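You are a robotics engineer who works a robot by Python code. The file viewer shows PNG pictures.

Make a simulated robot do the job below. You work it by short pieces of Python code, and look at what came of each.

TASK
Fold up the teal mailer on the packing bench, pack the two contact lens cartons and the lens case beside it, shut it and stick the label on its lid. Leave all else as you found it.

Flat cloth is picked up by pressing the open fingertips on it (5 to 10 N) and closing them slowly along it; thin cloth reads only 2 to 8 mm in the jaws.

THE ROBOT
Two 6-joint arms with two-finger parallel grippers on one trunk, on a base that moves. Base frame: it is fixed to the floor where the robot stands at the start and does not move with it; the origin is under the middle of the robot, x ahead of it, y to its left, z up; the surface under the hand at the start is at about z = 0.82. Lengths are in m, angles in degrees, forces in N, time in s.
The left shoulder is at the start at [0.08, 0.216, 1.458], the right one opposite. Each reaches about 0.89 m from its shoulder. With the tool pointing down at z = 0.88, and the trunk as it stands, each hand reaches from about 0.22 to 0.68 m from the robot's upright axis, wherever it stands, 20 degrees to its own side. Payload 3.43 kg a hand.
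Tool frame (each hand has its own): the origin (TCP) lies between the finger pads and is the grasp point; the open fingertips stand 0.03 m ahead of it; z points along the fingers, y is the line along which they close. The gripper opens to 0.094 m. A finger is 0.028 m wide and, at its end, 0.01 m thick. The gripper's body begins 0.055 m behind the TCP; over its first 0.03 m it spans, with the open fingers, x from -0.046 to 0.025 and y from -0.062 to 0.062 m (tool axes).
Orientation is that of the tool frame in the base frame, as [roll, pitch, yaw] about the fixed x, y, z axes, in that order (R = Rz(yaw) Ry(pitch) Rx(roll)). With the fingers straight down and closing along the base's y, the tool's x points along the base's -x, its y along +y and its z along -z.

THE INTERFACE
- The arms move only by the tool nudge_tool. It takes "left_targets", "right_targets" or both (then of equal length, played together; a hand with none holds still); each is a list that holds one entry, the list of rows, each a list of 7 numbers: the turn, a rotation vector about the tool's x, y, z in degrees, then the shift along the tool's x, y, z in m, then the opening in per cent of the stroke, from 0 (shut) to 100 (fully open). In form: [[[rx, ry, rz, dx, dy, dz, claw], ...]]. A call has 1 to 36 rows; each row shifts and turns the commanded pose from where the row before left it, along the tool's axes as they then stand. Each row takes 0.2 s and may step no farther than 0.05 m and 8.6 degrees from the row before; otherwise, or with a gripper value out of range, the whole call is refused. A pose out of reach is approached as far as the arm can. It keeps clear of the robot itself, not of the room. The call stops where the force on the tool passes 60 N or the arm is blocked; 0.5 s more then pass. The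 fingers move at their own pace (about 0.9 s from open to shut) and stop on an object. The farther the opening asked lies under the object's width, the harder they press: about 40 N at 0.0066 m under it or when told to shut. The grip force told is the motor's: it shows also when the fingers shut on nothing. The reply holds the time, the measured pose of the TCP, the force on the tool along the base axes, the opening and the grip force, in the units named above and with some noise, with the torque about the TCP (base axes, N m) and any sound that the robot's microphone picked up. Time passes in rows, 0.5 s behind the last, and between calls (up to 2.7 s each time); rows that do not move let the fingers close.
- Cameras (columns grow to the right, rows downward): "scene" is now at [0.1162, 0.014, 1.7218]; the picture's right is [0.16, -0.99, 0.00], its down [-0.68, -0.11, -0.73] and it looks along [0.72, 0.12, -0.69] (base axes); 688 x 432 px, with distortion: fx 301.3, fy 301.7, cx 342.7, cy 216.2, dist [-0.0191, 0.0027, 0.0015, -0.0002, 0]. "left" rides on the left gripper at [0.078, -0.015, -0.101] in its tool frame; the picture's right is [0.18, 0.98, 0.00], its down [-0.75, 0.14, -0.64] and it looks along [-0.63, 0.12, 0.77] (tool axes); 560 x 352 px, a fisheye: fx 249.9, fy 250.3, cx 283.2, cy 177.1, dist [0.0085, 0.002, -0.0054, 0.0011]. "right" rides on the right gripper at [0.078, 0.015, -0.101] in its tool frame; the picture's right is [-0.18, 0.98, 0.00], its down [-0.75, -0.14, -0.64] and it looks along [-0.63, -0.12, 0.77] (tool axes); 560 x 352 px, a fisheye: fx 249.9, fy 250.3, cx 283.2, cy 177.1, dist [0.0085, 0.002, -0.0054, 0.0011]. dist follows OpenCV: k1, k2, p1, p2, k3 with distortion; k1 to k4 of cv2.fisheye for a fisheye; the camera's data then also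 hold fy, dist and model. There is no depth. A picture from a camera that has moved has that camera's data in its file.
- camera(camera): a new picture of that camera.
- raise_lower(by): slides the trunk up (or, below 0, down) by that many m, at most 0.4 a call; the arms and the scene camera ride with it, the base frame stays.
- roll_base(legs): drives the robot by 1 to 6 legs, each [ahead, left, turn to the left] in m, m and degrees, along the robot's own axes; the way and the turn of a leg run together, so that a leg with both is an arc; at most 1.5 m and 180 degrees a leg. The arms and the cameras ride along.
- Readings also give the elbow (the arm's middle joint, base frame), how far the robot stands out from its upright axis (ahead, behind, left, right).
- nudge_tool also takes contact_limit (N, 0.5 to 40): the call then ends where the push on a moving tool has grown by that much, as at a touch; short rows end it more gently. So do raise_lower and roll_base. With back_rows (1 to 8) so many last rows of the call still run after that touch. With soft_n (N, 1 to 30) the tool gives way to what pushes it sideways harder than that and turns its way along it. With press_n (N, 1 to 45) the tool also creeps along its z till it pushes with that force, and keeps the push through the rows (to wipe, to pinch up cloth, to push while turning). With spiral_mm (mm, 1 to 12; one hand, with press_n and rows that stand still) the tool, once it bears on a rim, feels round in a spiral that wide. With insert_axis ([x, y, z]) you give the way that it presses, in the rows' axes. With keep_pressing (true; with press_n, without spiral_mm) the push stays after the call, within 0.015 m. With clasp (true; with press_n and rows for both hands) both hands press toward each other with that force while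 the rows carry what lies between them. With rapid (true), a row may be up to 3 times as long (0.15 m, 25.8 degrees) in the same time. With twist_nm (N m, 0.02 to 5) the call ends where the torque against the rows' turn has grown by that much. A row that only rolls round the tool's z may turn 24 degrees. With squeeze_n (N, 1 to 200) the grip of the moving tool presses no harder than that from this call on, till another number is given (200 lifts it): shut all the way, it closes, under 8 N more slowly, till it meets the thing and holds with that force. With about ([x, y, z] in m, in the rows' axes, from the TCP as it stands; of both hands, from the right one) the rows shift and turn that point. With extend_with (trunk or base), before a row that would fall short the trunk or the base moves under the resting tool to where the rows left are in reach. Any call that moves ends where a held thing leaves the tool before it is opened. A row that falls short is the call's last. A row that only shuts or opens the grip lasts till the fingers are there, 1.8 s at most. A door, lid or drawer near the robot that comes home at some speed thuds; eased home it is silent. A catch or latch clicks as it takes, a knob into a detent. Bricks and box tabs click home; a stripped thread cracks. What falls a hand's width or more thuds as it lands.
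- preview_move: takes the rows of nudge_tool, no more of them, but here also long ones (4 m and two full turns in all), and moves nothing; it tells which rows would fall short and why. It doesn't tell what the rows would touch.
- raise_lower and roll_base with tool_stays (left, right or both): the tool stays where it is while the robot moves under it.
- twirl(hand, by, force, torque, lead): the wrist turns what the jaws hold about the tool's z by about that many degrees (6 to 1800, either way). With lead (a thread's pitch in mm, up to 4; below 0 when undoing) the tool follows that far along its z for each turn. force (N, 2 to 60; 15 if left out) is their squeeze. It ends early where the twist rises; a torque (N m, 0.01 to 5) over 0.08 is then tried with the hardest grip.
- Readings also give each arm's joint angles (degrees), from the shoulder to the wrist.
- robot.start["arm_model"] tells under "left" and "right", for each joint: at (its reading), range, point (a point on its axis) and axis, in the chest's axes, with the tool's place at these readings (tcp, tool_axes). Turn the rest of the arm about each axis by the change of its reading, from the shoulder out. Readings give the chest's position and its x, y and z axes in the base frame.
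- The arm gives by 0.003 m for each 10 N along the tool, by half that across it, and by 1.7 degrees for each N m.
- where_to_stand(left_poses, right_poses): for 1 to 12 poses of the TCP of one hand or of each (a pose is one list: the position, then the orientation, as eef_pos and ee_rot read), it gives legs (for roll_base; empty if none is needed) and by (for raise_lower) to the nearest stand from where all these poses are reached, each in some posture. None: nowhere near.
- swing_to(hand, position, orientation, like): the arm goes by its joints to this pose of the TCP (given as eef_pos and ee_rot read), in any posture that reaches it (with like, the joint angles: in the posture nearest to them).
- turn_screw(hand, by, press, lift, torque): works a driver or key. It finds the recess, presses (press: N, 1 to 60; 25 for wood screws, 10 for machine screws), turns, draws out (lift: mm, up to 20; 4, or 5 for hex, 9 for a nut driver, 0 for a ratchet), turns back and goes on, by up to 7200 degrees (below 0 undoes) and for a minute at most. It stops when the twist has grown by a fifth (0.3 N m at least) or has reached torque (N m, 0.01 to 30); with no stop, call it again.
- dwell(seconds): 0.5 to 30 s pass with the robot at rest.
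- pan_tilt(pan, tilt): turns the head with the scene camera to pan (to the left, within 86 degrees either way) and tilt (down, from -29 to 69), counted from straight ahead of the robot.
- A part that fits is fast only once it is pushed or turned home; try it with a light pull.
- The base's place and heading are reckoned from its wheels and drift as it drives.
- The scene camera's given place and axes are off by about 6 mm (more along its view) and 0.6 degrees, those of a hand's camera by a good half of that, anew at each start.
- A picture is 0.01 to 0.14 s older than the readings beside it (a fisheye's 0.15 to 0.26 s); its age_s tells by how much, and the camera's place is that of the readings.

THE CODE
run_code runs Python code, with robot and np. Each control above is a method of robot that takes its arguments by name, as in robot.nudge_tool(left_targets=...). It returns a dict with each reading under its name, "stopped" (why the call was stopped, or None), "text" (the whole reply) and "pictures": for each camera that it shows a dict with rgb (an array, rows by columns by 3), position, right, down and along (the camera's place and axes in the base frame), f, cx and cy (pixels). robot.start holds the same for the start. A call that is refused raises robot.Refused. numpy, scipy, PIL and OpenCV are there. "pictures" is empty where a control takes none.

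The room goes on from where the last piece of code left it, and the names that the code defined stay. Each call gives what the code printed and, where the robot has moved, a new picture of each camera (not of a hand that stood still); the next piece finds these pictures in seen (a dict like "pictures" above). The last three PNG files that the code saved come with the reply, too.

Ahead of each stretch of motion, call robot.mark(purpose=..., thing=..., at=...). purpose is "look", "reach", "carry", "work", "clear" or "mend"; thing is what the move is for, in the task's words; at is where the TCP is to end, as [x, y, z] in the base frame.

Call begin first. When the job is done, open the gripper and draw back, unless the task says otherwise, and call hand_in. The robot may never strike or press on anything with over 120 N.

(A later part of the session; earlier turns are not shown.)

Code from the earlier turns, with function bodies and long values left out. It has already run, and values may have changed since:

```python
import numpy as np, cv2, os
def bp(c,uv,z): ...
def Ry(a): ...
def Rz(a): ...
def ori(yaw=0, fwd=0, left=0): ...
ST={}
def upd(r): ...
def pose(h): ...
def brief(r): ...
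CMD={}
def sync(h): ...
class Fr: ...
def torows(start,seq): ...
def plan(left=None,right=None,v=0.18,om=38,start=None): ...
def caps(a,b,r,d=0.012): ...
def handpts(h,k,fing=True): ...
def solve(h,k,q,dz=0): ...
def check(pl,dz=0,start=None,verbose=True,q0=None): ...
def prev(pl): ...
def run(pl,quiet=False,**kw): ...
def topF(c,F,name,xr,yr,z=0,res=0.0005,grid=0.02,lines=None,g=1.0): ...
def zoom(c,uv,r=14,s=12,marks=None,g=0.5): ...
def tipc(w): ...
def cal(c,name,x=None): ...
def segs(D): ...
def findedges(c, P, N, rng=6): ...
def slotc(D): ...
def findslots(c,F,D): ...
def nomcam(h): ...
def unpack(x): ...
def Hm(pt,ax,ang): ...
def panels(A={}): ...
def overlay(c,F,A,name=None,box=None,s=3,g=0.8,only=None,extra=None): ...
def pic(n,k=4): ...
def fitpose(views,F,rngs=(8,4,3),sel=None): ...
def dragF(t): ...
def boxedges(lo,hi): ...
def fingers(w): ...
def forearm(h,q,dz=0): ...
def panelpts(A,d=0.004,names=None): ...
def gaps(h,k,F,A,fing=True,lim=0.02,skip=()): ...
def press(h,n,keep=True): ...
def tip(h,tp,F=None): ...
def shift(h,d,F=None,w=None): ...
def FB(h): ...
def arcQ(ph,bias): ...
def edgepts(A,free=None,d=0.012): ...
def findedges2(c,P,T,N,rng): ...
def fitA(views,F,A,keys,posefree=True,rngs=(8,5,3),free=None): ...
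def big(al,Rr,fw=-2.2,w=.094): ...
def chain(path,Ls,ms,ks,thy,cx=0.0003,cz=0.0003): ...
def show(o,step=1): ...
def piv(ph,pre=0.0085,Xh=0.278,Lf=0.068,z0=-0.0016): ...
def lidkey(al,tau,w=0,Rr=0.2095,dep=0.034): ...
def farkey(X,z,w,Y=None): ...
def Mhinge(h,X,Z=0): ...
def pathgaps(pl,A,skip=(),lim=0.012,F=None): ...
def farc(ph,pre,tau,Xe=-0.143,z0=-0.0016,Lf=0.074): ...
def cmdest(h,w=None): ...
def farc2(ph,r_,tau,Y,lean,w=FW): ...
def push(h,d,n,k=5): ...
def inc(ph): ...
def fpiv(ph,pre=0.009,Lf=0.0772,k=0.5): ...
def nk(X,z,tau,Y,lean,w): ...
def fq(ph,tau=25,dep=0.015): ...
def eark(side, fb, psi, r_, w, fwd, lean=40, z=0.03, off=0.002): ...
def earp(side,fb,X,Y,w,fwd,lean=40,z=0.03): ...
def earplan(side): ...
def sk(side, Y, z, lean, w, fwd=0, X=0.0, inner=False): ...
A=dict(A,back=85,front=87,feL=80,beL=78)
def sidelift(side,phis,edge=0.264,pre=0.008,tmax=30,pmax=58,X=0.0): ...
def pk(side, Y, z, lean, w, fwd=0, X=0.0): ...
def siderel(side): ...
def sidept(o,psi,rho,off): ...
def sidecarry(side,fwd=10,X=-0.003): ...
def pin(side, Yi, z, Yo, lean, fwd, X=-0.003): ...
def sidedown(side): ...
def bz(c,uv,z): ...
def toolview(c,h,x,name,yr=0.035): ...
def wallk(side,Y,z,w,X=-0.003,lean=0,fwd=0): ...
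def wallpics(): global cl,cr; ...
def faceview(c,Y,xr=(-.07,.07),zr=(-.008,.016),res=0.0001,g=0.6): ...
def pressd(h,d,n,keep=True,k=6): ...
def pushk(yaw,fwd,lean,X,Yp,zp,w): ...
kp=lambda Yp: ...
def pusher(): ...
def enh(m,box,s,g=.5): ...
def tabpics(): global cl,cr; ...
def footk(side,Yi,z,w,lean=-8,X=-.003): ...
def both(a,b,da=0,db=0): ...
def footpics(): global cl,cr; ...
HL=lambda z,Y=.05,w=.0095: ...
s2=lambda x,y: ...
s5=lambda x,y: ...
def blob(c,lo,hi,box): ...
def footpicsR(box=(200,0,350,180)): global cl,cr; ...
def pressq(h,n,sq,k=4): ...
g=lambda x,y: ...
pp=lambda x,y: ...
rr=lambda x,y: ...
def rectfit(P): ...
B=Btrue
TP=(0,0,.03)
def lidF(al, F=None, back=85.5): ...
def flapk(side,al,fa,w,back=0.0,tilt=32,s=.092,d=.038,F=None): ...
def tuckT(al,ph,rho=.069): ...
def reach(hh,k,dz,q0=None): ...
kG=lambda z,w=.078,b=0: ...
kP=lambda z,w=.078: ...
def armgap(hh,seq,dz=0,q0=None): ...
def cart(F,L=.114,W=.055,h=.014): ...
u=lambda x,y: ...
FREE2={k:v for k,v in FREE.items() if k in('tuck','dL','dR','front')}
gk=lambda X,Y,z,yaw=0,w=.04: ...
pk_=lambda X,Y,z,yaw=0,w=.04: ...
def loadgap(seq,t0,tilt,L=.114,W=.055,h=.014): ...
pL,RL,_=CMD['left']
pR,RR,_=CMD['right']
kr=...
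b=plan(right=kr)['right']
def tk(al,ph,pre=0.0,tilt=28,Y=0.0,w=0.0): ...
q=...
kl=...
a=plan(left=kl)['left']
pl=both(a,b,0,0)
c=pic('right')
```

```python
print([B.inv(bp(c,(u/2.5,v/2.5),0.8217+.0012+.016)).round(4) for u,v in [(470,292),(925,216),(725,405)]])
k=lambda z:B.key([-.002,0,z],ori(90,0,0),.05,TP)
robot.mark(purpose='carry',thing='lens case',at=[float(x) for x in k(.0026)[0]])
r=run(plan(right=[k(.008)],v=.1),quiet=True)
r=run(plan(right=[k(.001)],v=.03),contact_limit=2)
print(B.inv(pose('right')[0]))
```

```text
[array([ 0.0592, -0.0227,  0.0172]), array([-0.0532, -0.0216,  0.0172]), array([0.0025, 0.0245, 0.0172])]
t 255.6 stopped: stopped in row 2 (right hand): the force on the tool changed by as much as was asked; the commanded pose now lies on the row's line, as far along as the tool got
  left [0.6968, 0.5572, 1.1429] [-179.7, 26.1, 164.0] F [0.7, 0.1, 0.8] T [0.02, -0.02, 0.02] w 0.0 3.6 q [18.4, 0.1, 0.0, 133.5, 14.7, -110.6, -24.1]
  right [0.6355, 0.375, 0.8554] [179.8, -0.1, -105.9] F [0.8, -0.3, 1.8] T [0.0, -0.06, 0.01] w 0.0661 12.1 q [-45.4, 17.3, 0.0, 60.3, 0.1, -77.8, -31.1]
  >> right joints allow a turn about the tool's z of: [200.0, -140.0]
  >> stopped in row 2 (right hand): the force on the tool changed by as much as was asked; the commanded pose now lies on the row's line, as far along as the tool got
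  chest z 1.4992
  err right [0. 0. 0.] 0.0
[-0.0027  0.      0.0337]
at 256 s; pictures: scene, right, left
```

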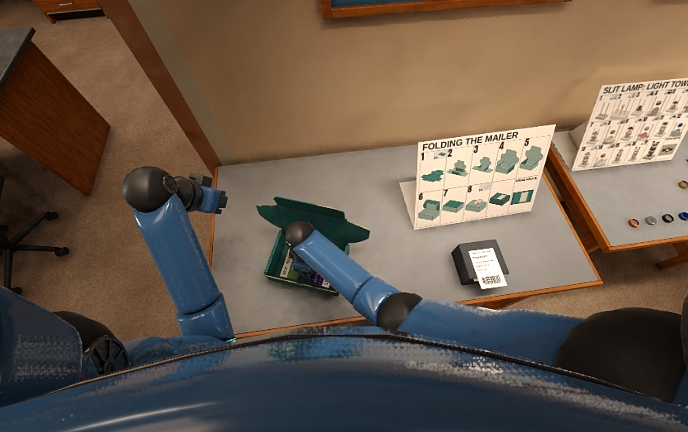

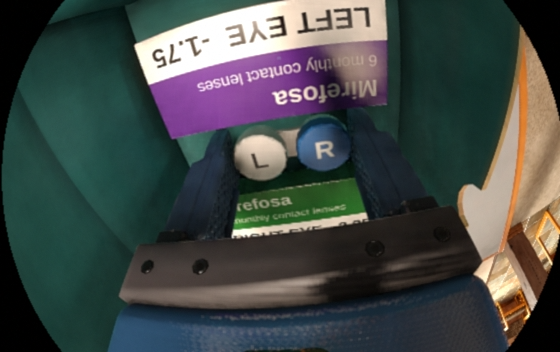

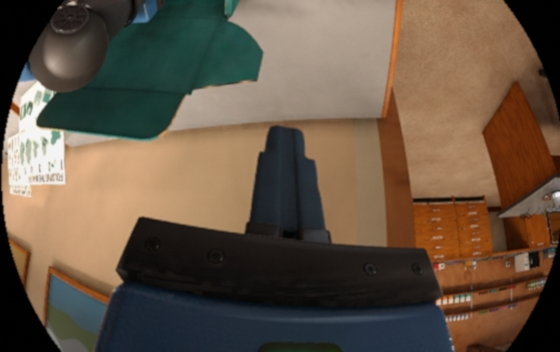

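```python
def rel(k,ah,le,tu):
    x,y,hd=ST['robot x, y, heading'];o=np.array([x,y,0]);R0=Rz(hd)
    o1=o+R0@np.array([ah,le,0]);R1=Rz(hd+tu);M=R0@R1.T
    return [o+M@(k[0]-o1),M@k[1],k[2]]
def flapseq(side,F=None,al1=45):
    return [flapk(side,-3,0,.03,.04,F=F),flapk(side,-3,0,0,F=F)]+[flapk(side,-3,fa,0,F=F) for fa in (30,60,93)]+[flapk(side,al,93,0,F=F) for al in (15,30,al1)]+[flapk(side,al1,93,.01,.045,F=F)]
for leg in [(0,0,0),(-.1,0,0),(-.1,.06,0),(-.08,.1,-8),(-.10,.18,-14),(-.14,.18,-14)]:
  for dz in (0,-.1):
    print(leg,dz)
    for h,side,q in (('left',1,[10,0,0,110,0,-90,70]),('right',-1,[-10,0,0,110,0,-90,-70])):
        q=np.array(q,float);out=[]
        ks=flapseq(side)
        for i,k in enumerate(ks):
            q,e=solve(h,rel(k,*leg),q,dz)
            if i in(0,4,7,8): out.append(str(q.round().astype(int).tolist())+('!%.3f'%e if e>1.5e-3 else ''))
        print('  ',h,*out)
```

```text
(0, 0, 0) 0
   left [16, 23, 0, 82, 30, -115, -107]!0.035 [-2, -13, 0, 121, 4, -79, -8] [18, -32, 0, 94, 113, -32, -121] [37, -37, 0, 98, 99, -48, -116]
   right [-4, -1, 0, 113, 32, -102, -62] [-48, -3, 0, 110, -26, -94, 60] [-79, -4, 0, 74, -76, -90, 113] [-88, -4, 0, 75, -73, -98, 113]
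(0, 0, 0) -0.1
   left [17, 28, 0, 94, 38, -115, -96]!0.129 [-2, -7, 0, 134, 4, -98, -7] [18, -39, 0, 116, 86, -29, -90] [37, -45, 0, 120, 86, -47, -96]
   right [-4, 6, 0, 125, 36, -115, -51]!0.017 [-48, 3, 0, 123, -28, -111, 51] [-79, -9, 0, 97, -77, -94, 95] [-88, -8, 0, 98, -77, -103, 95]
(-0.1, 0, 0) 0
   left [13, 42, 0, 49, 28, -107, -112] [-2, 2, 0, 105, 4, -79, -9] [9, -19, 0, 86, 111, -22, -116] [15, -25, 0, 93, 106, -27, -112]
   right [-3, 14, 0, 94, 32, -99, -64] [-38, 9, 0, 97, -23, -88, 51] [-62, 1, 0, 68, -82, -74, 111] [-70, -1, 0, 72, -79, -81, 110]
(-0.1, 0, 0) -0.1
   left [14, 43, 0, 65, 32, -115, -102]!0.046 [-2, 8, 0, 117, 4, -96, -8] [9, -24, 0, 109, 67, -22, -68] [15, -31, 0, 115, 73, -27, -75]
   right [-3, 20, 0, 106, 35, -113, -55] [-38, 14, 0, 109, -24, -104, 45] [-62, -4, 0, 92, -77, -77, 91] [-70, -5, 0, 95, -77, -85, 91]
(-0.1, 0.06, 0) 0
   left [8, 39, 0, 54, 30, -107, -105] [-11, 3, 0, 104, 0, -78, 0] [-8, -19, 0, 86, -22, 10, 23] [-7, -26, 0, 93, -26, 11, 27]
   right [5, 14, 0, 94, 33, -103, -71] [-30, 4, 0, 103, -21, -87, 44] [-56, -7, 0, 76, -84, -68, 109] [-65, -9, 0, 81, -80, -77, 109]
(-0.1, 0.06, 0) -0.1
   left [8, 41, 0, 69, 34, -115, -96]!0.037 [-11, 9, 0, 116, 0, -96, 0] [-8, -24, 0, 109, 24, -9, -23] [-7, -31, 0, 115, 34, -8, -33]
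   right [5, 20, 0, 105, 37, -115, -61]!0.013 [-30, 9, 0, 116, -21, -103, 38] [-56, -12, 0, 100, -77, -72, 90] [-65, -14, 0, 103, -77, -81, 90]
(-0.08, 0.1, -8) 0
   left [13, 28, 0, 73, 32, -112, -99] [-9, -3, 0, 111, -3, -79, 6] [-13, -24, 0, 90, 37, 14, -32] [-16, -31, 0, 96, 44, 17, -38]
   right [1, 17, 0, 91, 33, -105, -75] [-33, 3, 0, 104, -19, -85, 40] [-58, -10, 0, 79, -85, -63, 109] [-68, -13, 0, 84, -82, -72, 108]
(-0.08, 0.1, -8) -0.1
   left [14, 32, 0, 85, 37, -115, -89]!0.067 [-9, 3, 0, 124, -3, -97, 5] [-13, -30, 0, 113, -57, -10, 60] [-16, -38, 0, 118, -73, -12, 78]
   right [1, 22, 0, 102, 37, -115, -64]!0.019 [-33, 8, 0, 117, -19, -102, 34] [-58, -15, 0, 102, -77, -66, 89] [-68, -17, 0, 106, -77, -75, 90]
(-0.1, 0.18, -14) 0
   left [12, 28, 0, 73, 32, -108, -92] [-14, 1, 0, 107, -8, -80, 16] [-26, -20, 0, 87, -105, -28, 116] [-34, -26, 0, 93, -100, -35, 114]
   right [2, 26, 0, 76, 33, -104, -84] [-26, 6, 0, 101, -14, -81, 28] [-44, -12, 0, 81, -93, -44, 109] [-53, -17, 0, 87, -89, -52, 107]
(-0.1, 0.18, -14) -0.1
   left [12, 32, 0, 86, 37, -115, -82]!0.043 [-14, 6, 0, 119, -8, -97, 14] [-26, -25, 0, 110, -72, -29, 79] [-34, -31, 0, 115, -76, -36, 85]
   right [2, 30, 0, 88, 36, -115, -74]!0.015 [-26, 11, 0, 114, -14, -98, 24] [-44, -17, 0, 104, -75, -47, 84] [-53, -22, 0, 110, -76, -55, 86]
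(-0.14, 0.18, -14) 0
   left [12, 36, 0, 60, 32, -104, -96] [-11, 6, 0, 100, -7, -78, 14] [-19, -15, 0, 84, -109, -22, 118] [-24, -22, 0, 90, -104, -26, 114]
   right [1, 33, 0, 64, 32, -100, -86] [-25, 12, 0, 93, -13, -79, 27] [-40, -7, 0, 76, -94, -41, 109] [-47, -12, 0, 83, -90, -47, 106]
(-0.14, 0.18, -14) -0.1
   left [12, 38, 0, 74, 35, -115, -86]!0.016 [-11, 11, 0, 112, -7, -96, 12] [-19, -20, 0, 107, -65, -23, 70] [-24, -27, 0, 113, -69, -27, 76]
   right [1, 36, 0, 77, 35, -113, -76] [-25, 16, 0, 106, -13, -96, 23] [-40, -12, 0, 100, -73, -43, 81] [-47, -17, 0, 106, -74, -50, 82]
at 256 s; pictures: none, as the robot has not moved
```

```python
for leg in [(-.1,0,0),(-.07,0,0),(-.1,-.02,0)]:
    print(leg)
    kl_=[B.key([0.02,.19,.295],ori(0,26,0),.0,TP)]+[rel(k,*leg) for k in flapseq(1)]
    kr_=[B.key([0.0,-.2,.2],ori(0,0,0),.0,TP)]+[rel(k,*leg) for k in flapseq(-1)]
    t=robot.preview_move(left_targets=[torows(CMD['left'],kl_)],right_targets=[torows(CMD['right'],kr_)])['text']
    print(t[:1500])
```

```text
(-0.1, 0, 0)
right hand would fall short: row 1, 9, 10 (row 1: joint 5 at its end (1 is at the shoulder); short by 0.023 m and 7.0 degrees; no clear posture reaches the last pose from here; it does with the base 0.0 m ahead and 0.1 to the left; it does with the tool turned by [11.0, 18.0, 22.0] degrees about the base axes; with extend_with the robot looks for a place from which the rows are in reach)
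(-0.07, 0, 0)
right hand would fall short: row 1, 8, 9, 10 (row 1: joint 5 at its end (1 is at the shoulder); short by 0.023 m and 7.0 degrees; no clear posture reaches the last pose from here; it does with the base -0.071 m ahead and 0.071 to the left; with extend_with the robot looks for a place from which the rows are in reach)
(-0.1, -0.02, 0)
right hand would fall short: row 1, 9, 10 (row 1: joint 5 at its end (1 is at the shoulder); short by 0.023 m and 7.0 degrees; no clear posture reaches the last pose from here; it does with the base -0.071 m ahead and 0.071 to the left; it does with the tool turned by [11.0, 18.0, 22.0] degrees about the base axes; with extend_with the robot looks for a place from which the rows are in reach)
at 256 s; pictures: scene
```

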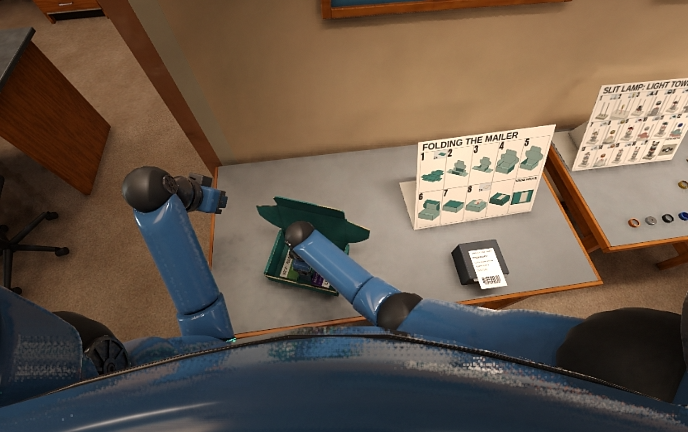

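```python
def pv(leg,al1=45):
    kl_=[B.key([0.02,.19,.26],ori(0,10,0),.0,TP)]+[rel(k,*leg) for k in flapseq(1,al1=al1)]
    kr_=[B.key([0.0,-.2,.12],ori(0,0,0),.0,TP)]+[rel(k,*leg) for k in flapseq(-1,al1=al1)]
    t=robot.preview_move(left_targets=[torows(CMD['left'],kl_)],right_targets=[torows(CMD['right'],kr_)])['text']
    print(leg,t[:330])
    for h,ks,q in (('left',kl_,[10,0,0,110,0,-90,70]),('right',kr_,[-10,0,0,110,0,-90,-70])):
        q=np.array(q,float);out=[]
        for i,k in enumerate(ks):
            q,e=solve(h,k,q,0)
            if i in(2,7,8,9): out.append(str(q.round().astype(int).tolist())+('!%.3f'%e if e>1.5e-3 else ''))
        print('  ',h,*out)
for leg in [(-.1,0,0),(-.14,0,0),(-.12,.04,0),(-.12,.1,0),(-.12,.14,0),(-.11,.12,-12),(-.12,.2,-14),(-.11,0,-10)]: pv(leg)
```

```text
(-0.1, 0, 0) left hand would fall short: row 1, 2 (row 1: joint 5 at its end (1 is at the shoulder); short by 0.012 m and 7.0 degrees; another posture of the arm reaches the last pose; with extend_with the robot looks for a place from which the rows are in reach)
right hand would fall short: row 9, 10 (row 9: the arm would meet the robot's b
   left [12, 40, 0, 46, 28, -102, -112] [6, -18, 0, 102, 36, -27, -40] [9, -19, 0, 86, 111, -22, -116] [15, -25, 0, 93, 106, -27, -112]
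   right [-6, 14, 0, 88, 31, -93, -65] [-56, -2, 0, 86, -62, -71, 88] [-62, 1, 0, 68, -82, -74, 111] [-70, -1, 0, 72, -79, -81, 110]
(-0.14, 0, 0) left hand would fall short: row 1, 2, 3 (row 1: joint 5 at its end (1 is at the shoulder); short by 0.012 m and 7.0 degrees; another posture of the arm reaches the last pose; with extend_with the robot looks for a place from which the rows are in reach)
right hand would fall short: row 10 (row 10: the arm would meet the robot's 
   left [11, 60, 0, 7, 28, -84, -121]!0.005 [5, -12, 0, 97, 34, -27, -37] [7, -13, 0, 82, 110, -20, -114] [12, -20, 0, 89, 104, -24, -109]
   right [-5, 21, 0, 79, 31, -91, -67] [-51, 2, 0, 82, -62, -67, 86] [-56, 5, 0, 63, -84, -68, 111] [-63, 2, 0, 69, -81, -75, 109]
(-0.12, 0.04, 0) left hand would fall short: row 1, 2, 9 (row 1: joint 5 at its end (1 is at the shoulder); short by 0.012 m and 7.0 degrees; another posture of the arm reaches the last pose; with extend_with the robot looks for a place from which the rows are in reach)
right hand would fall short: row 10 (row 10: the arm would meet the robot's 
   left [7, 44, 0, 39, 29, -97, -110] [-4, -15, 0, 99, 18, -23, -19] [-2, -16, 0, 84, 131, -13, -132] [0, -23, 0, 91, 125, -15, -126]
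   right [0, 17, 0, 84, 32, -94, -70] [-49, -5, 0, 90, -62, -65, 84] [-55, -3, 0, 72, -84, -67, 109] [-63, -5, 0, 77, -81, -75, 108]
(-0.12, 0.1, 0) left hand would fall short: row 1, 2, 9 (row 1: joint 5 at its end (1 is at the shoulder); short by 0.012 m and 7.0 degrees; the last pose is in reach with the trunk moved by -0.2 m; with extend_with the robot looks for a place from which the rows are in reach)
   left [2, 42, 0, 42, 30, -96, -105] [-17, -14, 0, 98, -12, -23, 15] [-18, -14, 0, 83, 33, 10, -29] [-19, -22, 0, 90, 40, 10, -35]
   right [7, 18, 0, 83, 32, -98, -77] [-41, -11, 0, 96, -60, -58, 80] [-47, -10, 0, 79, -86, -60, 109] [-57, -13, 0, 84, -83, -69, 108]
(-0.12, 0.14, 0) left hand would fall short: row 1, 2 (row 1: joint 5 at its end (1 is at the shoulder); short by 0.012 m and 7.0 degrees; the last pose is in reach with the trunk moved by -0.25 m; with extend_with the robot looks for a place from which the rows are in reach)
   left [-2, 42, 0, 42, 31, -94, -101] [-25, -11, 0, 96, -28, -26, 33] [-27, -12, 0, 81, -117, -16, 124] [-30, -19, 0, 89, -111, -18, 118]
   right [12, 19, 0, 82, 33, -100, -81] [-34, -15, 0, 99, -59, -52, 77] [-41, -14, 0, 83, -89, -54, 109] [-51, -18, 0, 88, -85, -63, 108]
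(-0.11, 0.12, -12) left hand would fall short: row 1, 2, 9 (row 1: joint 5 at its end (1 is at the shoulder); short by 0.012 m and 7.0 degrees; another posture of the arm reaches the last pose; with extend_with the robot looks for a place from which the rows are in reach)
   left [14, 30, 0, 64, 31, -104, -100] [-9, -21, 0, 104, -22, -22, 26] [-11, -22, 0, 88, -135, -14, 140] [-14, -28, 0, 94, -128, -17, 135]
   right [-5, 24, 0, 74, 32, -96, -79] [-47, -8, 0, 93, -59, -53, 76] [-53, -7, 0, 76, -88, -54, 108] [-61, -11, 0, 82, -85, -62, 107]
(-0.12, 0.2, -14) left hand would fall short: row 1, 2 (row 1: joint 5 at its end (1 is at the shoulder); short by 0.012 m and 7.0 degrees; the last pose is in reach with the trunk moved by -0.2 m; with extend_with the robot looks for a place from which the rows are in reach)
   left [8, 31, 0, 62, 32, -99, -93] [-23, -15, 0, 99, -44, -32, 54] [-27, -16, 0, 84, -103, -28, 114] [-33, -22, 0, 90, -98, -34, 111]
   right [2, 30, 0, 63, 32, -97, -88] [-34, -11, 0, 96, -52, -40, 65] [-38, -11, 0, 80, -95, -39, 109] [-46, -16, 0, 87, -91, -45, 107]
(-0.11, 0, -10) left hand would fall short: row 1, 2, 9, 10 (row 1: joint 5 at its end (1 is at the shoulder); short by 0.012 m and 7.0 degrees; no clear posture reaches the last pose from here; it does with the base 0.1 m ahead and 0.0 to the left; it does with the tool turned by [3.0, 0.0, 15.0] degrees about the base axes; with extend_with t
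   left [24, 35, 0, 56, 28, -107, -112] [21, -22, 0, 104, 44, -30, -50] [26, -22, 0, 88, 106, -28, -113] [34, -28, 0, 94, 101, -36, -111]
   right [-16, 22, 0, 76, 31, -89, -67] [-61, 4, 0, 79, -62, -66, 86] [-66, 7, 0, 60, -84, -68, 111] [-73, 4, 0, 66, -81, -75, 109]
at 256 s; pictures: scene
```

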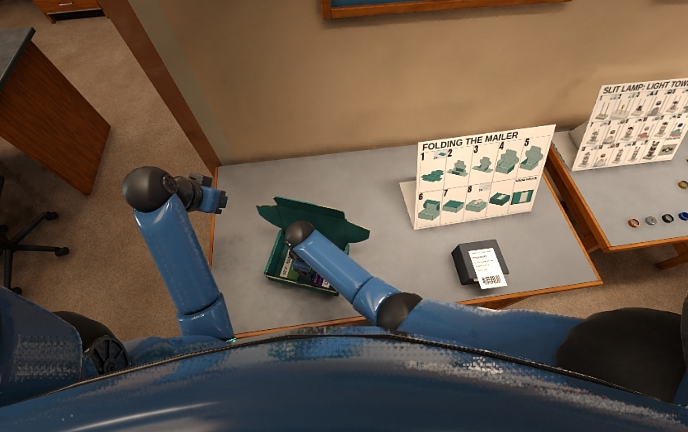

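```python
cs=pic('scene',2)
for uv in [(66,250),(53,216),(89,194),(12,292),(110,127)]: print(uv,bp(cs,uv,0.03).round(2))
for uv in [(204,342),(218,166),(600,283)]: print('table',uv,bp(cs,uv,0.82).round(3))
LEG=(-.12,.2,-14)
pR,RR,_=CMD['right']
kw=rel(B.key([-.07,-.24,.21],ori(90,0,20),.04,TP),*LEG)
print(kw[0],B.inv(kw[0]))
a=plan(right=[[pR+np.array([0,0,.095]),RR,.078],B.key([-.01,-.10,.13],ori(92,0,0),.07,TP),kw],start={'right':[pR,RR,.078]})['right']
pl={'right':[[pR,RR,.078]]*3+a}
check(pl);pathgaps(pl,A)
P=handpts('right',kw);print(P.min(0),P.max(0))
```

```text
(66, 250) [1.07 1.94 0.03]
(53, 216) [1.31 2.12 0.03]
(89, 194) [1.47 1.94 0.03]
(12, 292) [0.82 2.16 0.03]
(110, 127) [2.07 1.99 0.03]
table (204, 342) [0.429 0.671 0.82 ]
table (218, 166) [1.045 0.721 0.82 ]
table (600, 283) [ 0.542 -0.529  0.82 ]
[0.6837 0.0488 1.0599] [ 0.1347 -0.2998  0.2382]
rows 17 hand gap (np.float64(0.102), 5) body z {'right': (np.float64(0.09), 0)} unreach [('right', 15, np.float64(0.014)), ('right', 16, np.float64(0.024))] dq {'right': 8} q end {'right': array([  11.,    7.,    0.,  110.,   22., -115.,  -91.])}
  gaps right {'floor': (0.004, 2), 'dR': (0.001, 11)}
[ 0.6303 -0.0868  1.0269] [0.7349 0.0733 1.2963]
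at 256 s; pictures: none, as the robot has not moved
```

```python
W0=Fr(0,0,0,-2.4)
Rw=Rz(-2.4)@ori(90,0,14);kw=[np.array([.60,.06,.97])-Rw@np.array(TP),Rw,.04]
a=plan(right=[[pR+np.array([0,0,.095]),RR,.078],B.key([-.02,-.10,.13],ori(92,0,0),.07,TP),kw],start={'right':[pR,RR,.078]})['right']
pl={'right':[[pR,RR,.078]]*3+a}
check(pl);pathgaps(pl,A)
```

```text
rows 16 hand gap (np.float64(0.102), 5) body z {'right': (np.float64(0.09), 0)} unreach [] dq {'right': 10} q end {'right': array([  11.,   -9.,    0.,  117.,   15., -110.,  -96.])}
  gaps right {'floor': (0.004, 2)}
at 256 s; pictures: none, as the robot has not moved
```

```python
robot.mark(purpose='clear',thing='lens case',at=[float(x) for x in kw[0]])
r=run(pl,squeeze_n=200)
```

```text
t 259.7 stopped: None
  left [0.6969, 0.5568, 1.143] [-179.7, 26.1, 164.0] F [-0.2, 0.0, 0.3] T [0.02, 0.01, 0.02] w 0.0 3.8 q [18.4, 0.1, 0.0, 133.5, 14.7, -110.6, -24.1]
  right [0.5986, 0.0502, 0.9969] [179.9, 14.5, -92.8] F [-0.2, 1.1, -0.7] T [0.0, 0.01, 0.02] w 0.0401 0.1 q [11.4, -8.9, 0.0, 116.6, 15.1, -110.0, -96.1]
  >> right joints allow a turn about the tool's z of: [260.0, -70.0]
  chest z 1.4983
  err right [-0.0011 -0.0025 -0.0022] 0.63
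at 260 s; pictures: scene, right
```

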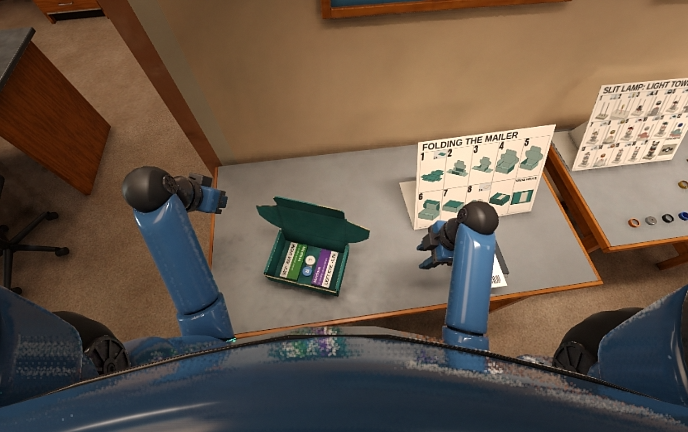

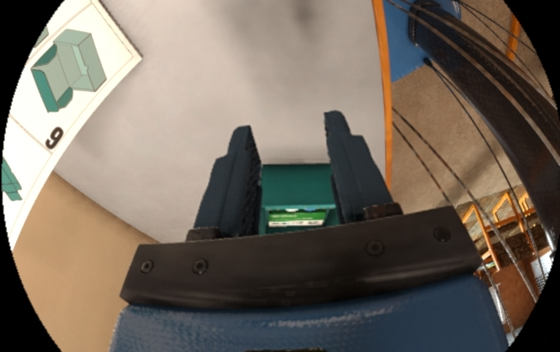

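```python
cs=pic('scene',4)
print(FREE2)
Bs0,As0=fitA([cs],B,A,['lid','tuck','dL','dR'],True,free=FREE2)
robot.mark(purpose='reach',thing='teal mailer lid',at=[float(x) for x in B.P([-.03,.28,.3])])
r=upd(robot.roll_base(legs=[list(LEG)]));brief(r)
print(ST['robot x, y, heading'])
```

```text
{'tuck': [1, 2, 3, 4, 5, 6, 7], 'dL': [0, 1, 2, 3, 4, 5], 'dR': [0, 1, 2, 3, 4, 5], 'front': [0]}
n [40] rms 0.74 Fr(0.6397,0.3749,0.8217,-17.27) {'lid': 1.6, 'tuck': 11.3, 'dL': 5.5, 'dR': -1.8}
t 262.4 stopped: None
  left [0.6627, 0.6546, 1.1459] [-179.6, 26.1, 149.9] F [-0.3, 0.3, 0.5] T [-0.02, 0.0, 0.0] w 0.0 3.1 q [18.4, 0.1, 0.0, 133.5, 14.7, -110.6, -24.1]
  right [0.4452, 0.1885, 0.997] [179.8, 14.2, -107.1] F [-0.4, 0.0, 0.3] T [0.02, -0.02, 0.02] w 0.0401 0.1 q [11.2, -8.9, 0.0, 116.5, 14.8, -109.9, -96.0]
  chest z 1.4993
[0.1552, 0.505, -16.7]
at 262 s; pictures: scene, right, left
```

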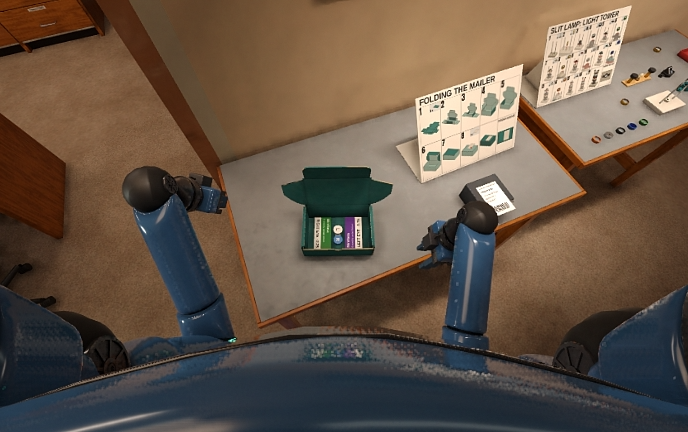

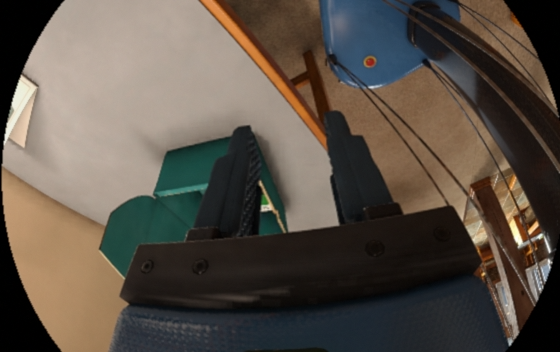

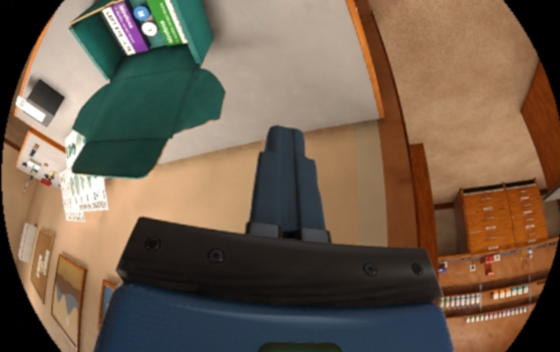

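```python
sync('left');sync('right')
r=upd(robot.dwell(seconds=0.5)) if False else None
V=[pic('scene',4),pic('left',4),pic('right',4)]
for i,c in enumerate(V): overlay(c,B,A,'/tmp/o%d.png'%i,box=[(260,140,420,280),(40,0,300,200),(80,100,340,300)][i],s=[6,4,4][i])
```

```text
at 262 s; pictures: o0.png, o1.png, o2.png
```

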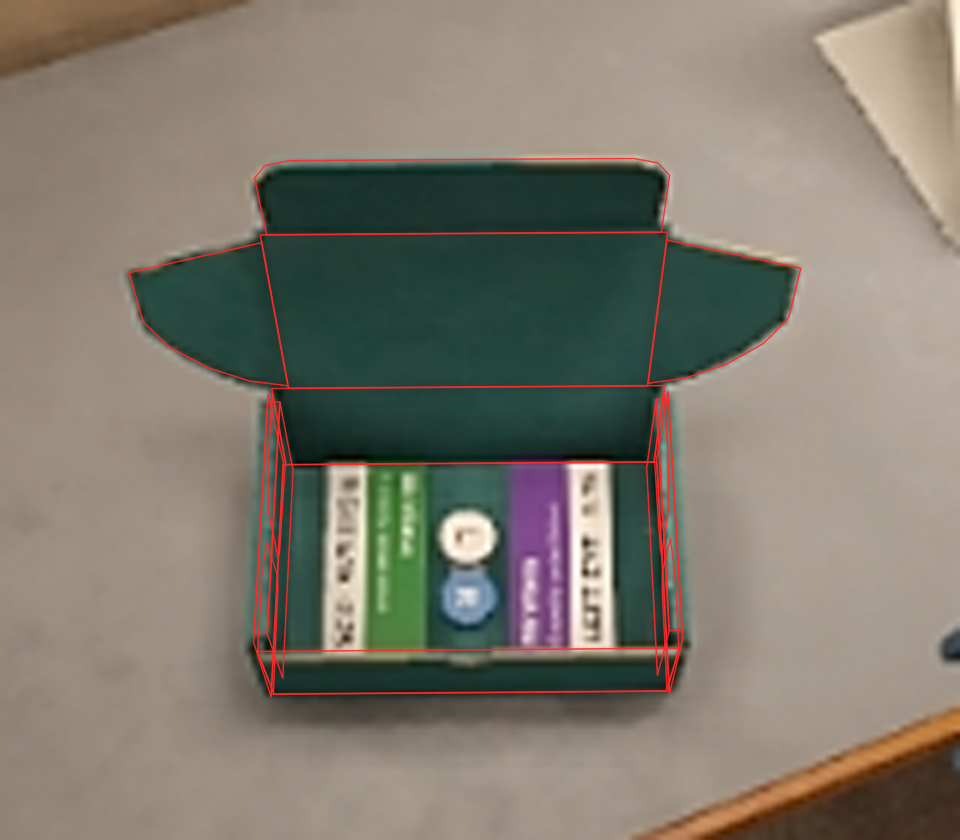

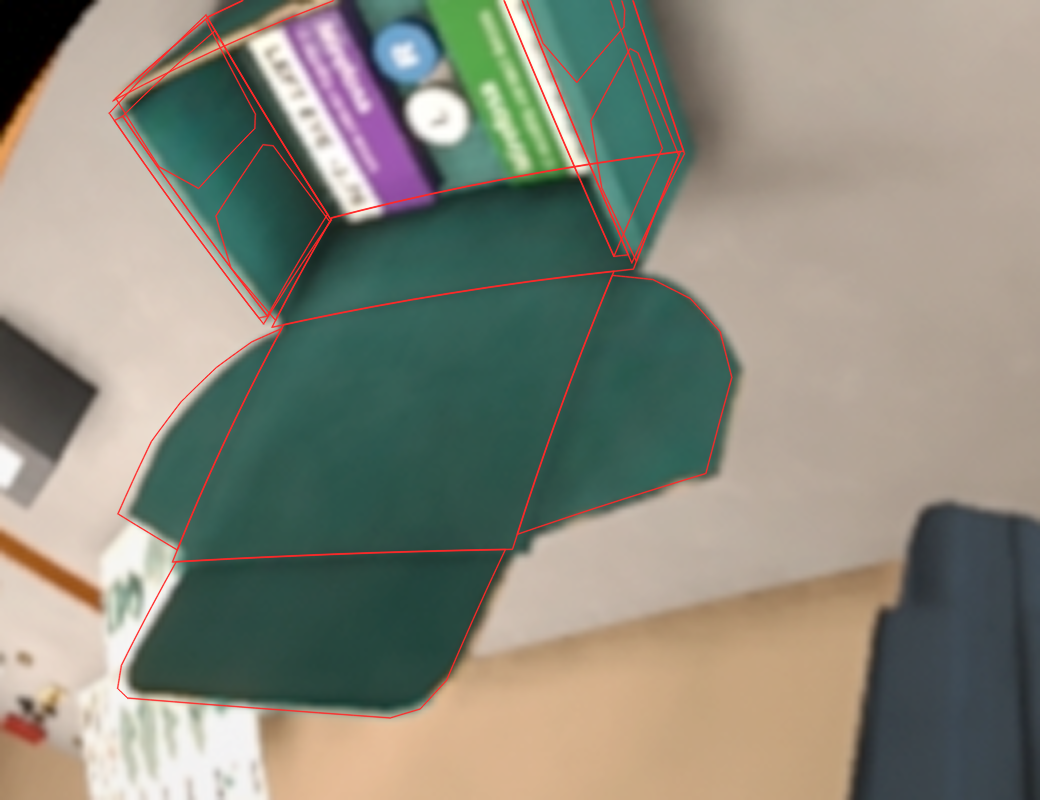

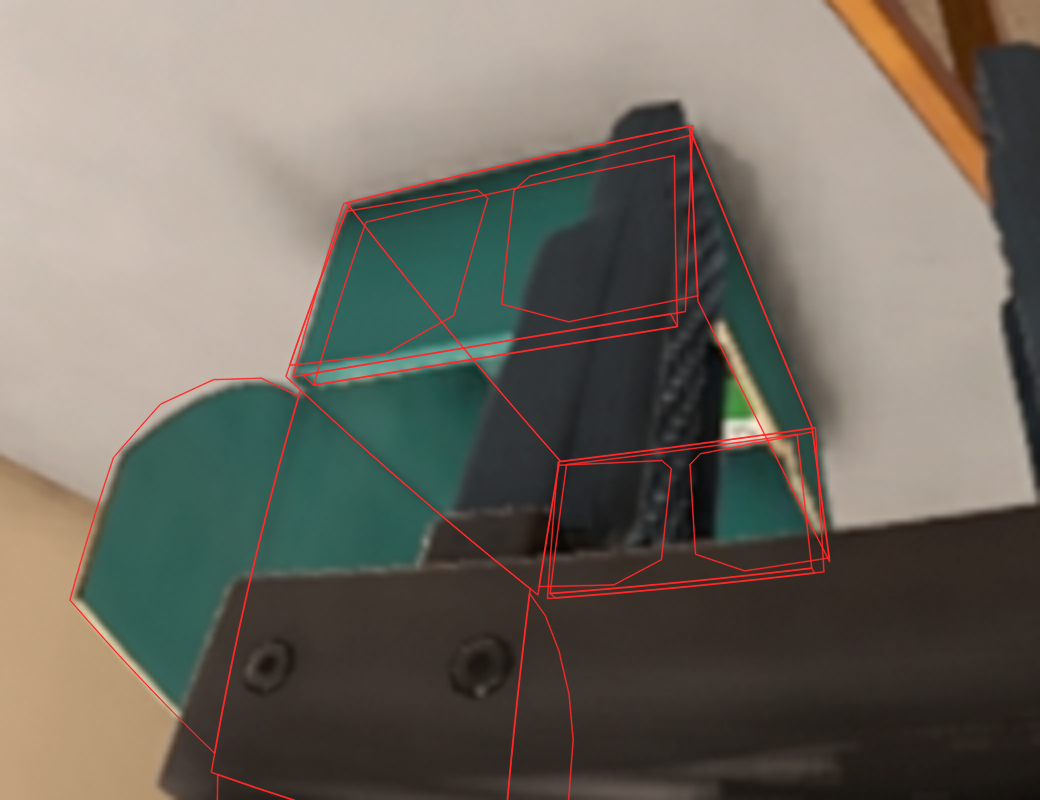

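```python
FR3={**FREE2,'oL':[0,3],'oR':[0,3]}
B1,A1=fitA(V,B,A,['lid','tuck','front'],True,free=FREE2)
B1b,A1b=fitA(V[:2],B,A,['lid','tuck','front'],True,free=FREE2)
B1c,A1c=fitA(V[:1],B,A,['lid','tuck'],True,free=FREE2)
for i,c in enumerate(V): overlay(c,B1,A1,'/tmp/o%d.png'%i,box=[(260,140,420,280),(40,0,300,200),(80,100,340,300)][i],s=[6,4,4][i])
```

```text
n [37, 38, 11] rms 0.59 Fr(0.6394,0.3767,0.8217,-16.22) {'lid': 2.2, 'tuck': 9.8, 'front': 81.3}
n [36, 38] rms 0.55 Fr(0.6392,0.3755,0.8217,-15.96) {'lid': 1.9, 'tuck': 10.0, 'front': 81.3}
n [36] rms 0.66 Fr(0.6377,0.3760,0.8217,-16.17) {'lid': 1.3, 'tuck': 11.1}
at 262 s; pictures: o0.png, o1.png, o2.png
```

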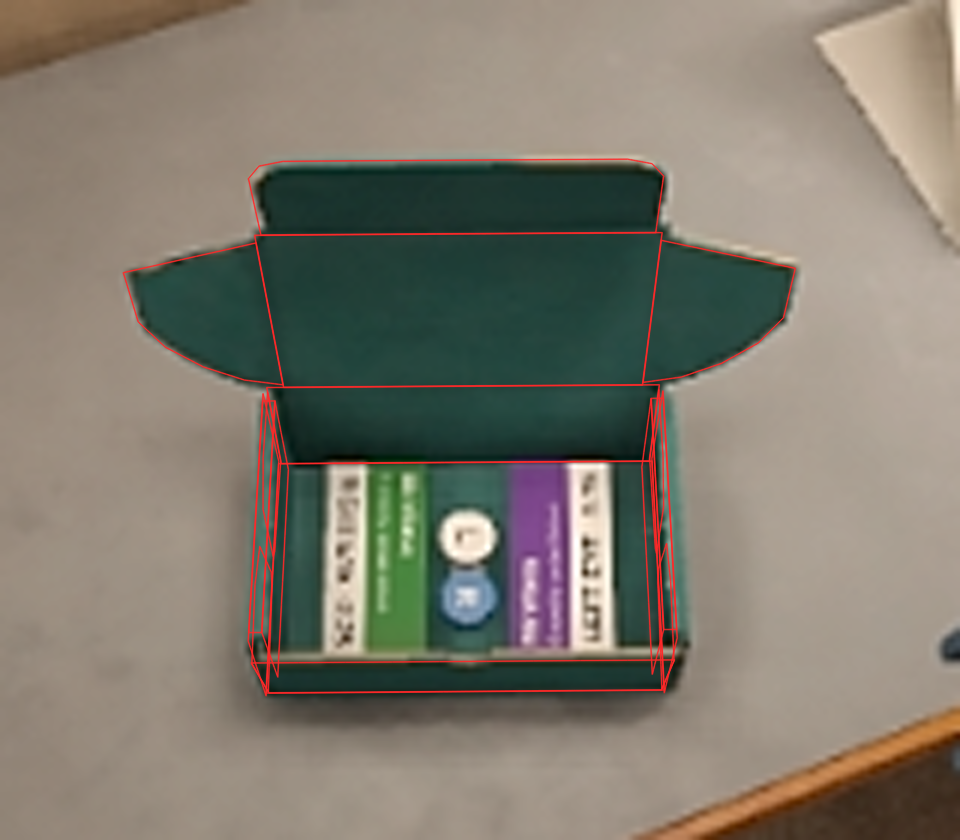

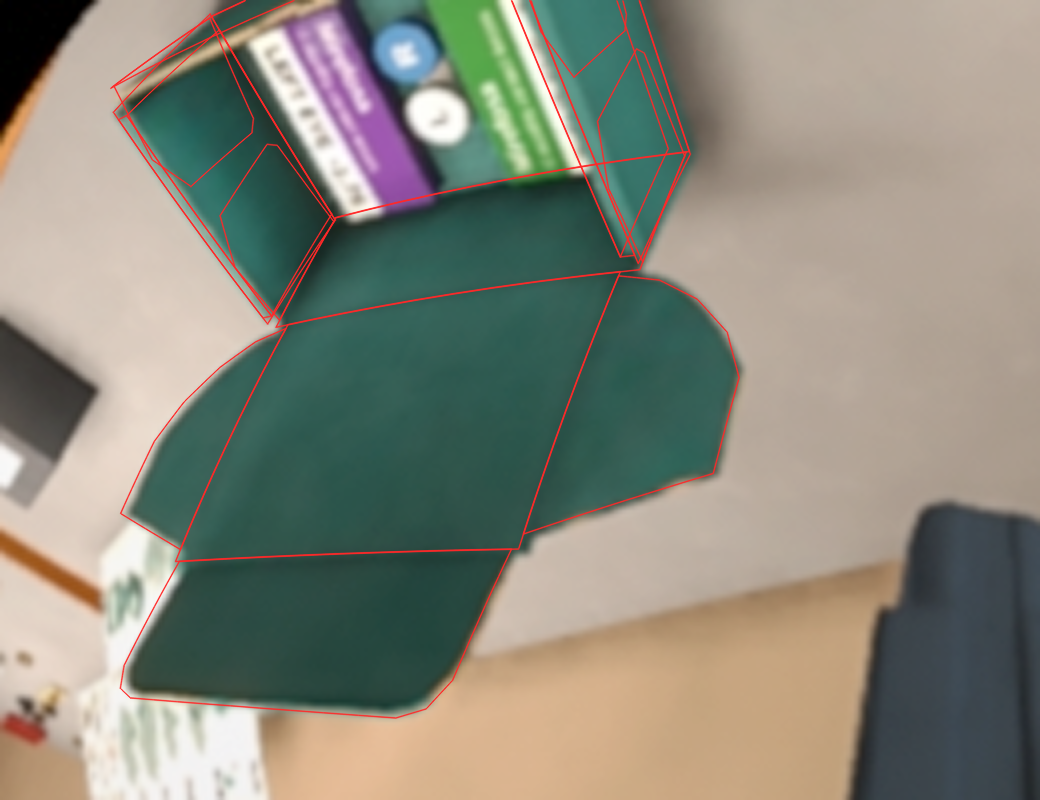

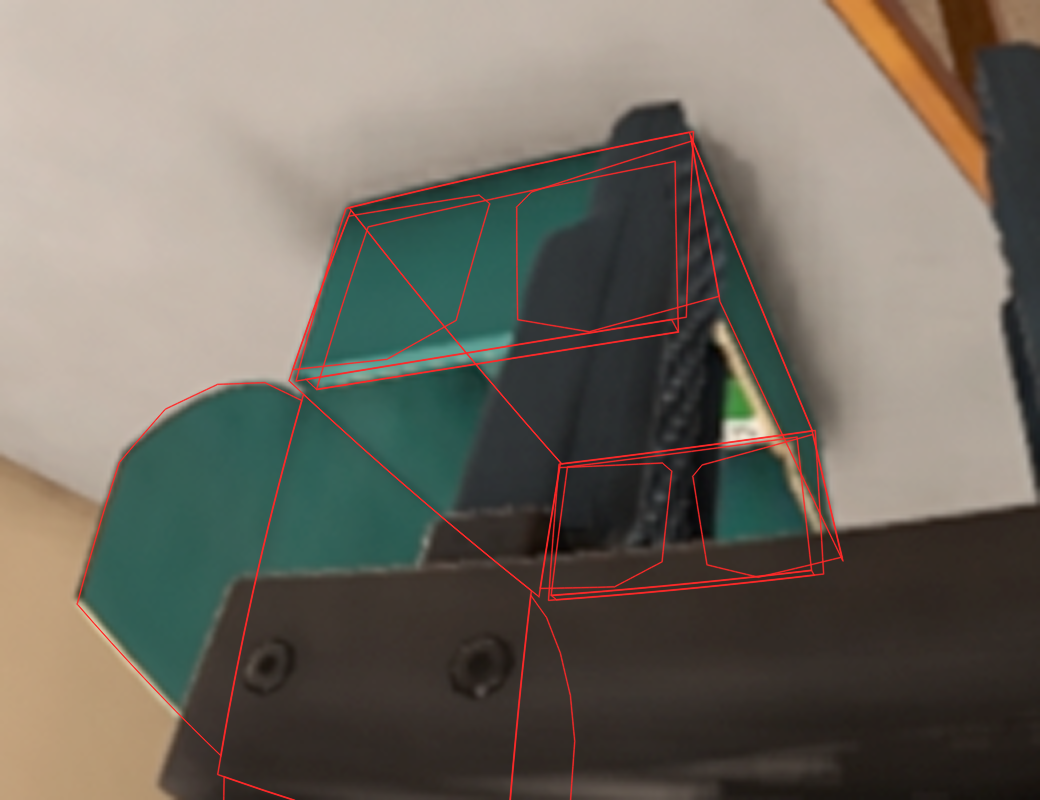

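```python
B=Fr(0.6386,0.3755,0.8217,-16.1);A.update(lid=1.8,tuck=10,front=85,dL=0,dR=0)
k0=tk(-3,10,-.014)
km=[k0[0]+B.R@np.array([-.02,.05,.012]),k0[1],0]
pl=plan(left=[km,k0]);check(pl);pathgaps(pl,A,lim=.02);prev(pl)
arc=[tk(al,ph,.002) for al,ph in [(-3,10),(0,25),(4,40),(8,57),(12,74)]]
q=check(pl,verbose=False);check(plan(left=arc,start={'left':k0}),q0=q)
```

```text
rows 10 hand gap (np.float64(0.199), 9) body z {'left': (np.float64(0.355), 9)} unreach [] dq {'left': 7} q end {'left': array([ -28.,   18.,    0.,  107.,  -13., -100.,   23.])}
  gaps left {'tuck': (0.014, 9)}
every row is in reach
rows 5 hand gap (np.float64(0.16), 4) body z {'left': (np.float64(0.274), 4)} unreach [] dq {'left': 5} q end {'left': array([-35.,   2.,   0., 113., -16., -91.,  32.])}
at 262 s; pictures: scene
```

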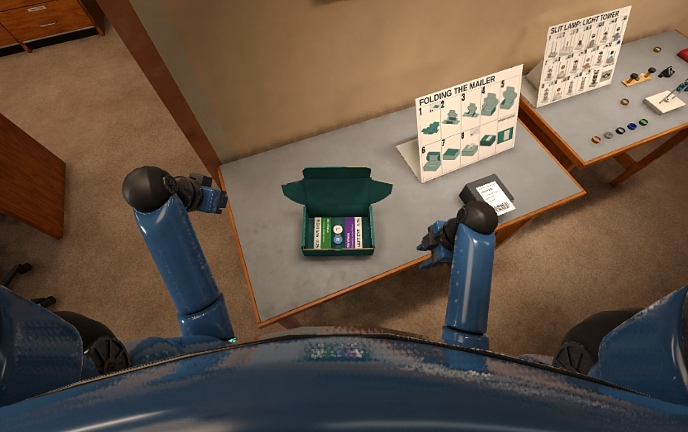

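```python
robot.mark(purpose='reach',thing='tuck flap of the mailer lid',at=[float(x) for x in k0[0]])
r=run(pl,squeeze_n=200)
c=pic('left');cs=pic('scene')
overlay(c,B,A,'/tmp/o.png',s=2.5,only=['tuck','lid','dL','dR','back'])
```

```text
t 264.9 stopped: None
  left [0.6898, 0.3593, 1.138] [179.8, 28.0, 163.5] F [0.1, 0.4, 0.9] T [0.02, -0.03, 0.01] w 0.0 3.2 q [-28.4, 18.2, 0.0, 107.0, -13.2, -99.9, 23.2]
  right [0.4455, 0.1864, 0.9973] [179.8, 14.2, -107.1] F [-0.7, 0.5, 0.7] T [-0.01, -0.02, -0.01] w 0.0401 0.1 q [11.2, -8.9, 0.0, 116.5, 14.8, -109.9, -96.0]
  >> left joints allow a turn about the tool's z of: [190.0, -140.0]
  chest z 1.499
  err left [ 0.0004 -0.0015 -0.0006] 0.35
at 265 s; pictures: scene, left, o.png
```

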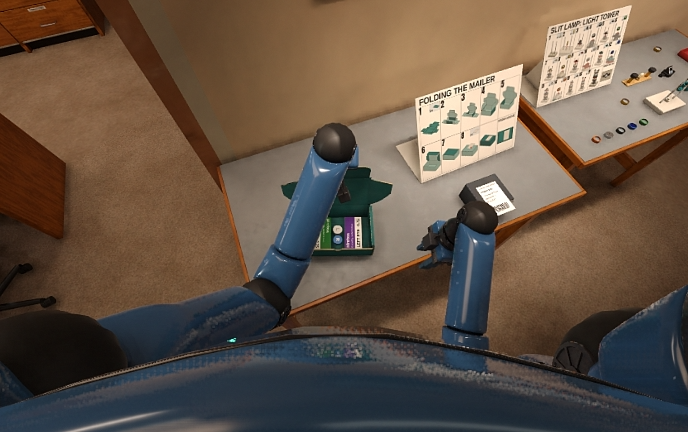

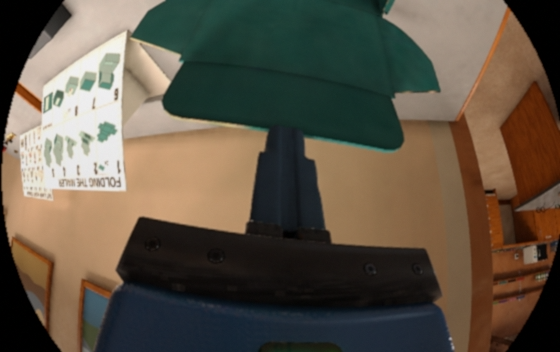

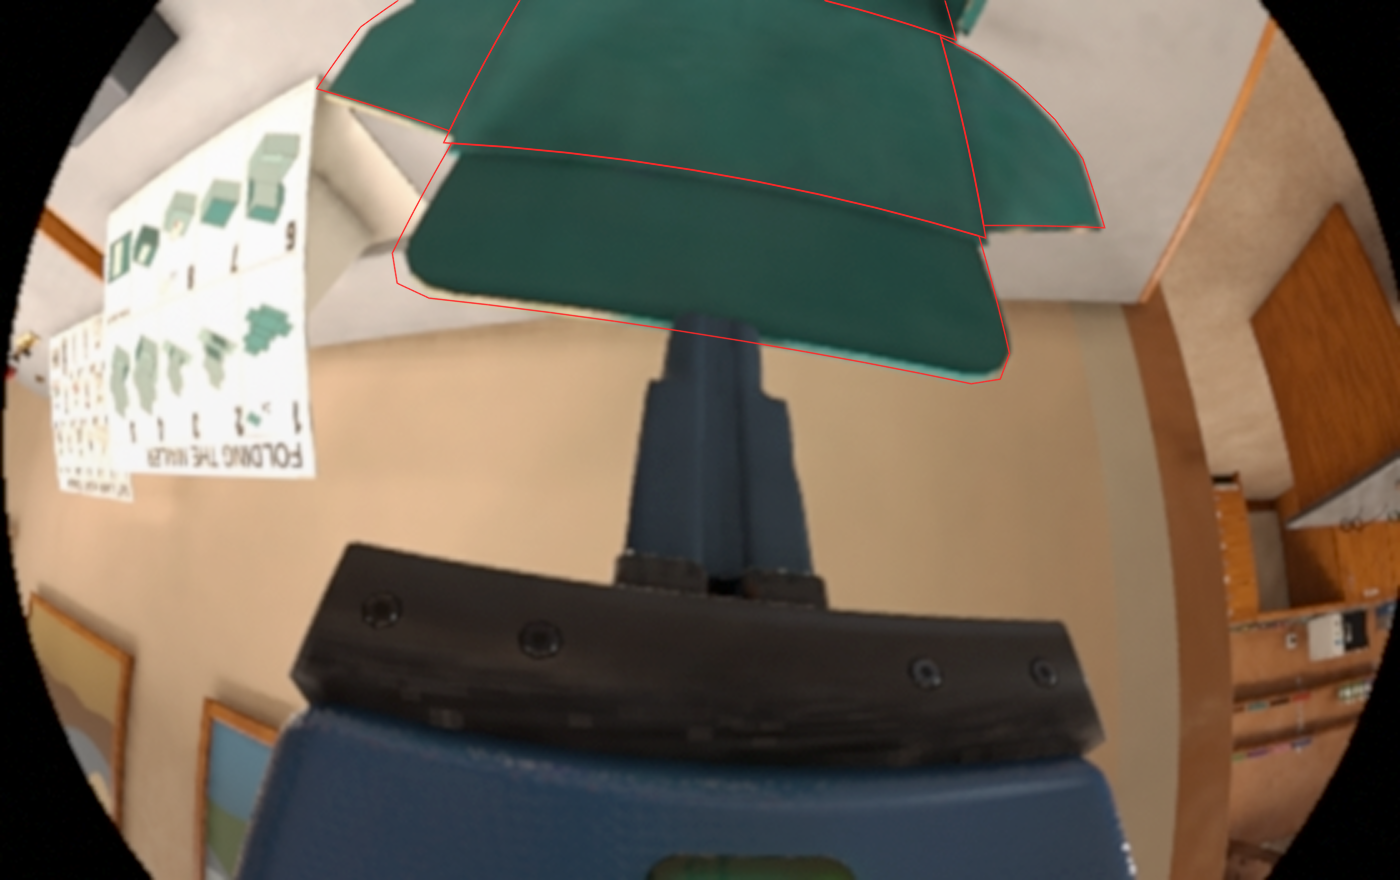

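```python
k1=tk(-3,10,-.004,tilt=18);k2=tk(-3,10,.005,tilt=18)
robot.mark(purpose='work',thing='tuck flap of the mailer lid',at=[float(x) for x in tk(12,74,0,24)[0]])
pl=plan(left=[k1],v=.06,om=25);check(pl);r=run(pl,quiet=True)
r=run(plan(left=[k2],v=.02),contact_limit=2.5)
print(tip('left',TP,B), B.inv(tuckT(-3,10)))
c=pic('left');overlay(c,B,A,'/tmp/o.png',s=2.5,only=['tuck','lid','dL','dR','back'])
```

```text
rows 3 hand gap (np.float64(0.201), 0) body z {'left': (np.float64(0.356), 0)} unreach [] dq {'left': 3} q end {'left': array([ -26.,   24.,    0.,   99.,   -8., -107.,   23.])}
t 267.4 stopped: stopped in row 3 (left hand): the force on the tool changed by as much as was asked; the commanded pose now lies on the row's line, as far along as the tool got
  left [0.7007, 0.3566, 1.1276] [-179.8, 18.2, 164.0] F [0.1, 0.3, -0.1] T [0.01, 0.01, 0.01] w 0.0 3.7 q [-25.7, 23.8, 0.0, 98.8, -8.1, -106.0, 22.9]
  right [0.4459, 0.186, 0.997] [179.8, 14.2, -107.1] F [0.4, 0.6, 0.3] T [0.01, 0.01, 0.03] w 0.0401 0.2 q [11.2, -8.9, 0.0, 116.5, 14.8, -109.9, -96.0]
  >> left joints allow a turn about the tool's z of: [190.0, -150.0]
  >> stopped in row 3 (left hand): the force on the tool changed by as much as was asked; the commanded pose now lies on the row's line, as far along as the tool got
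  chest z 1.4983
  err left [0. 0. 0.] 0.0
[ 0.0743 -0.001   0.2774] [ 0.0736 -0.      0.2781]
at 267 s; pictures: scene, left, o.png
```

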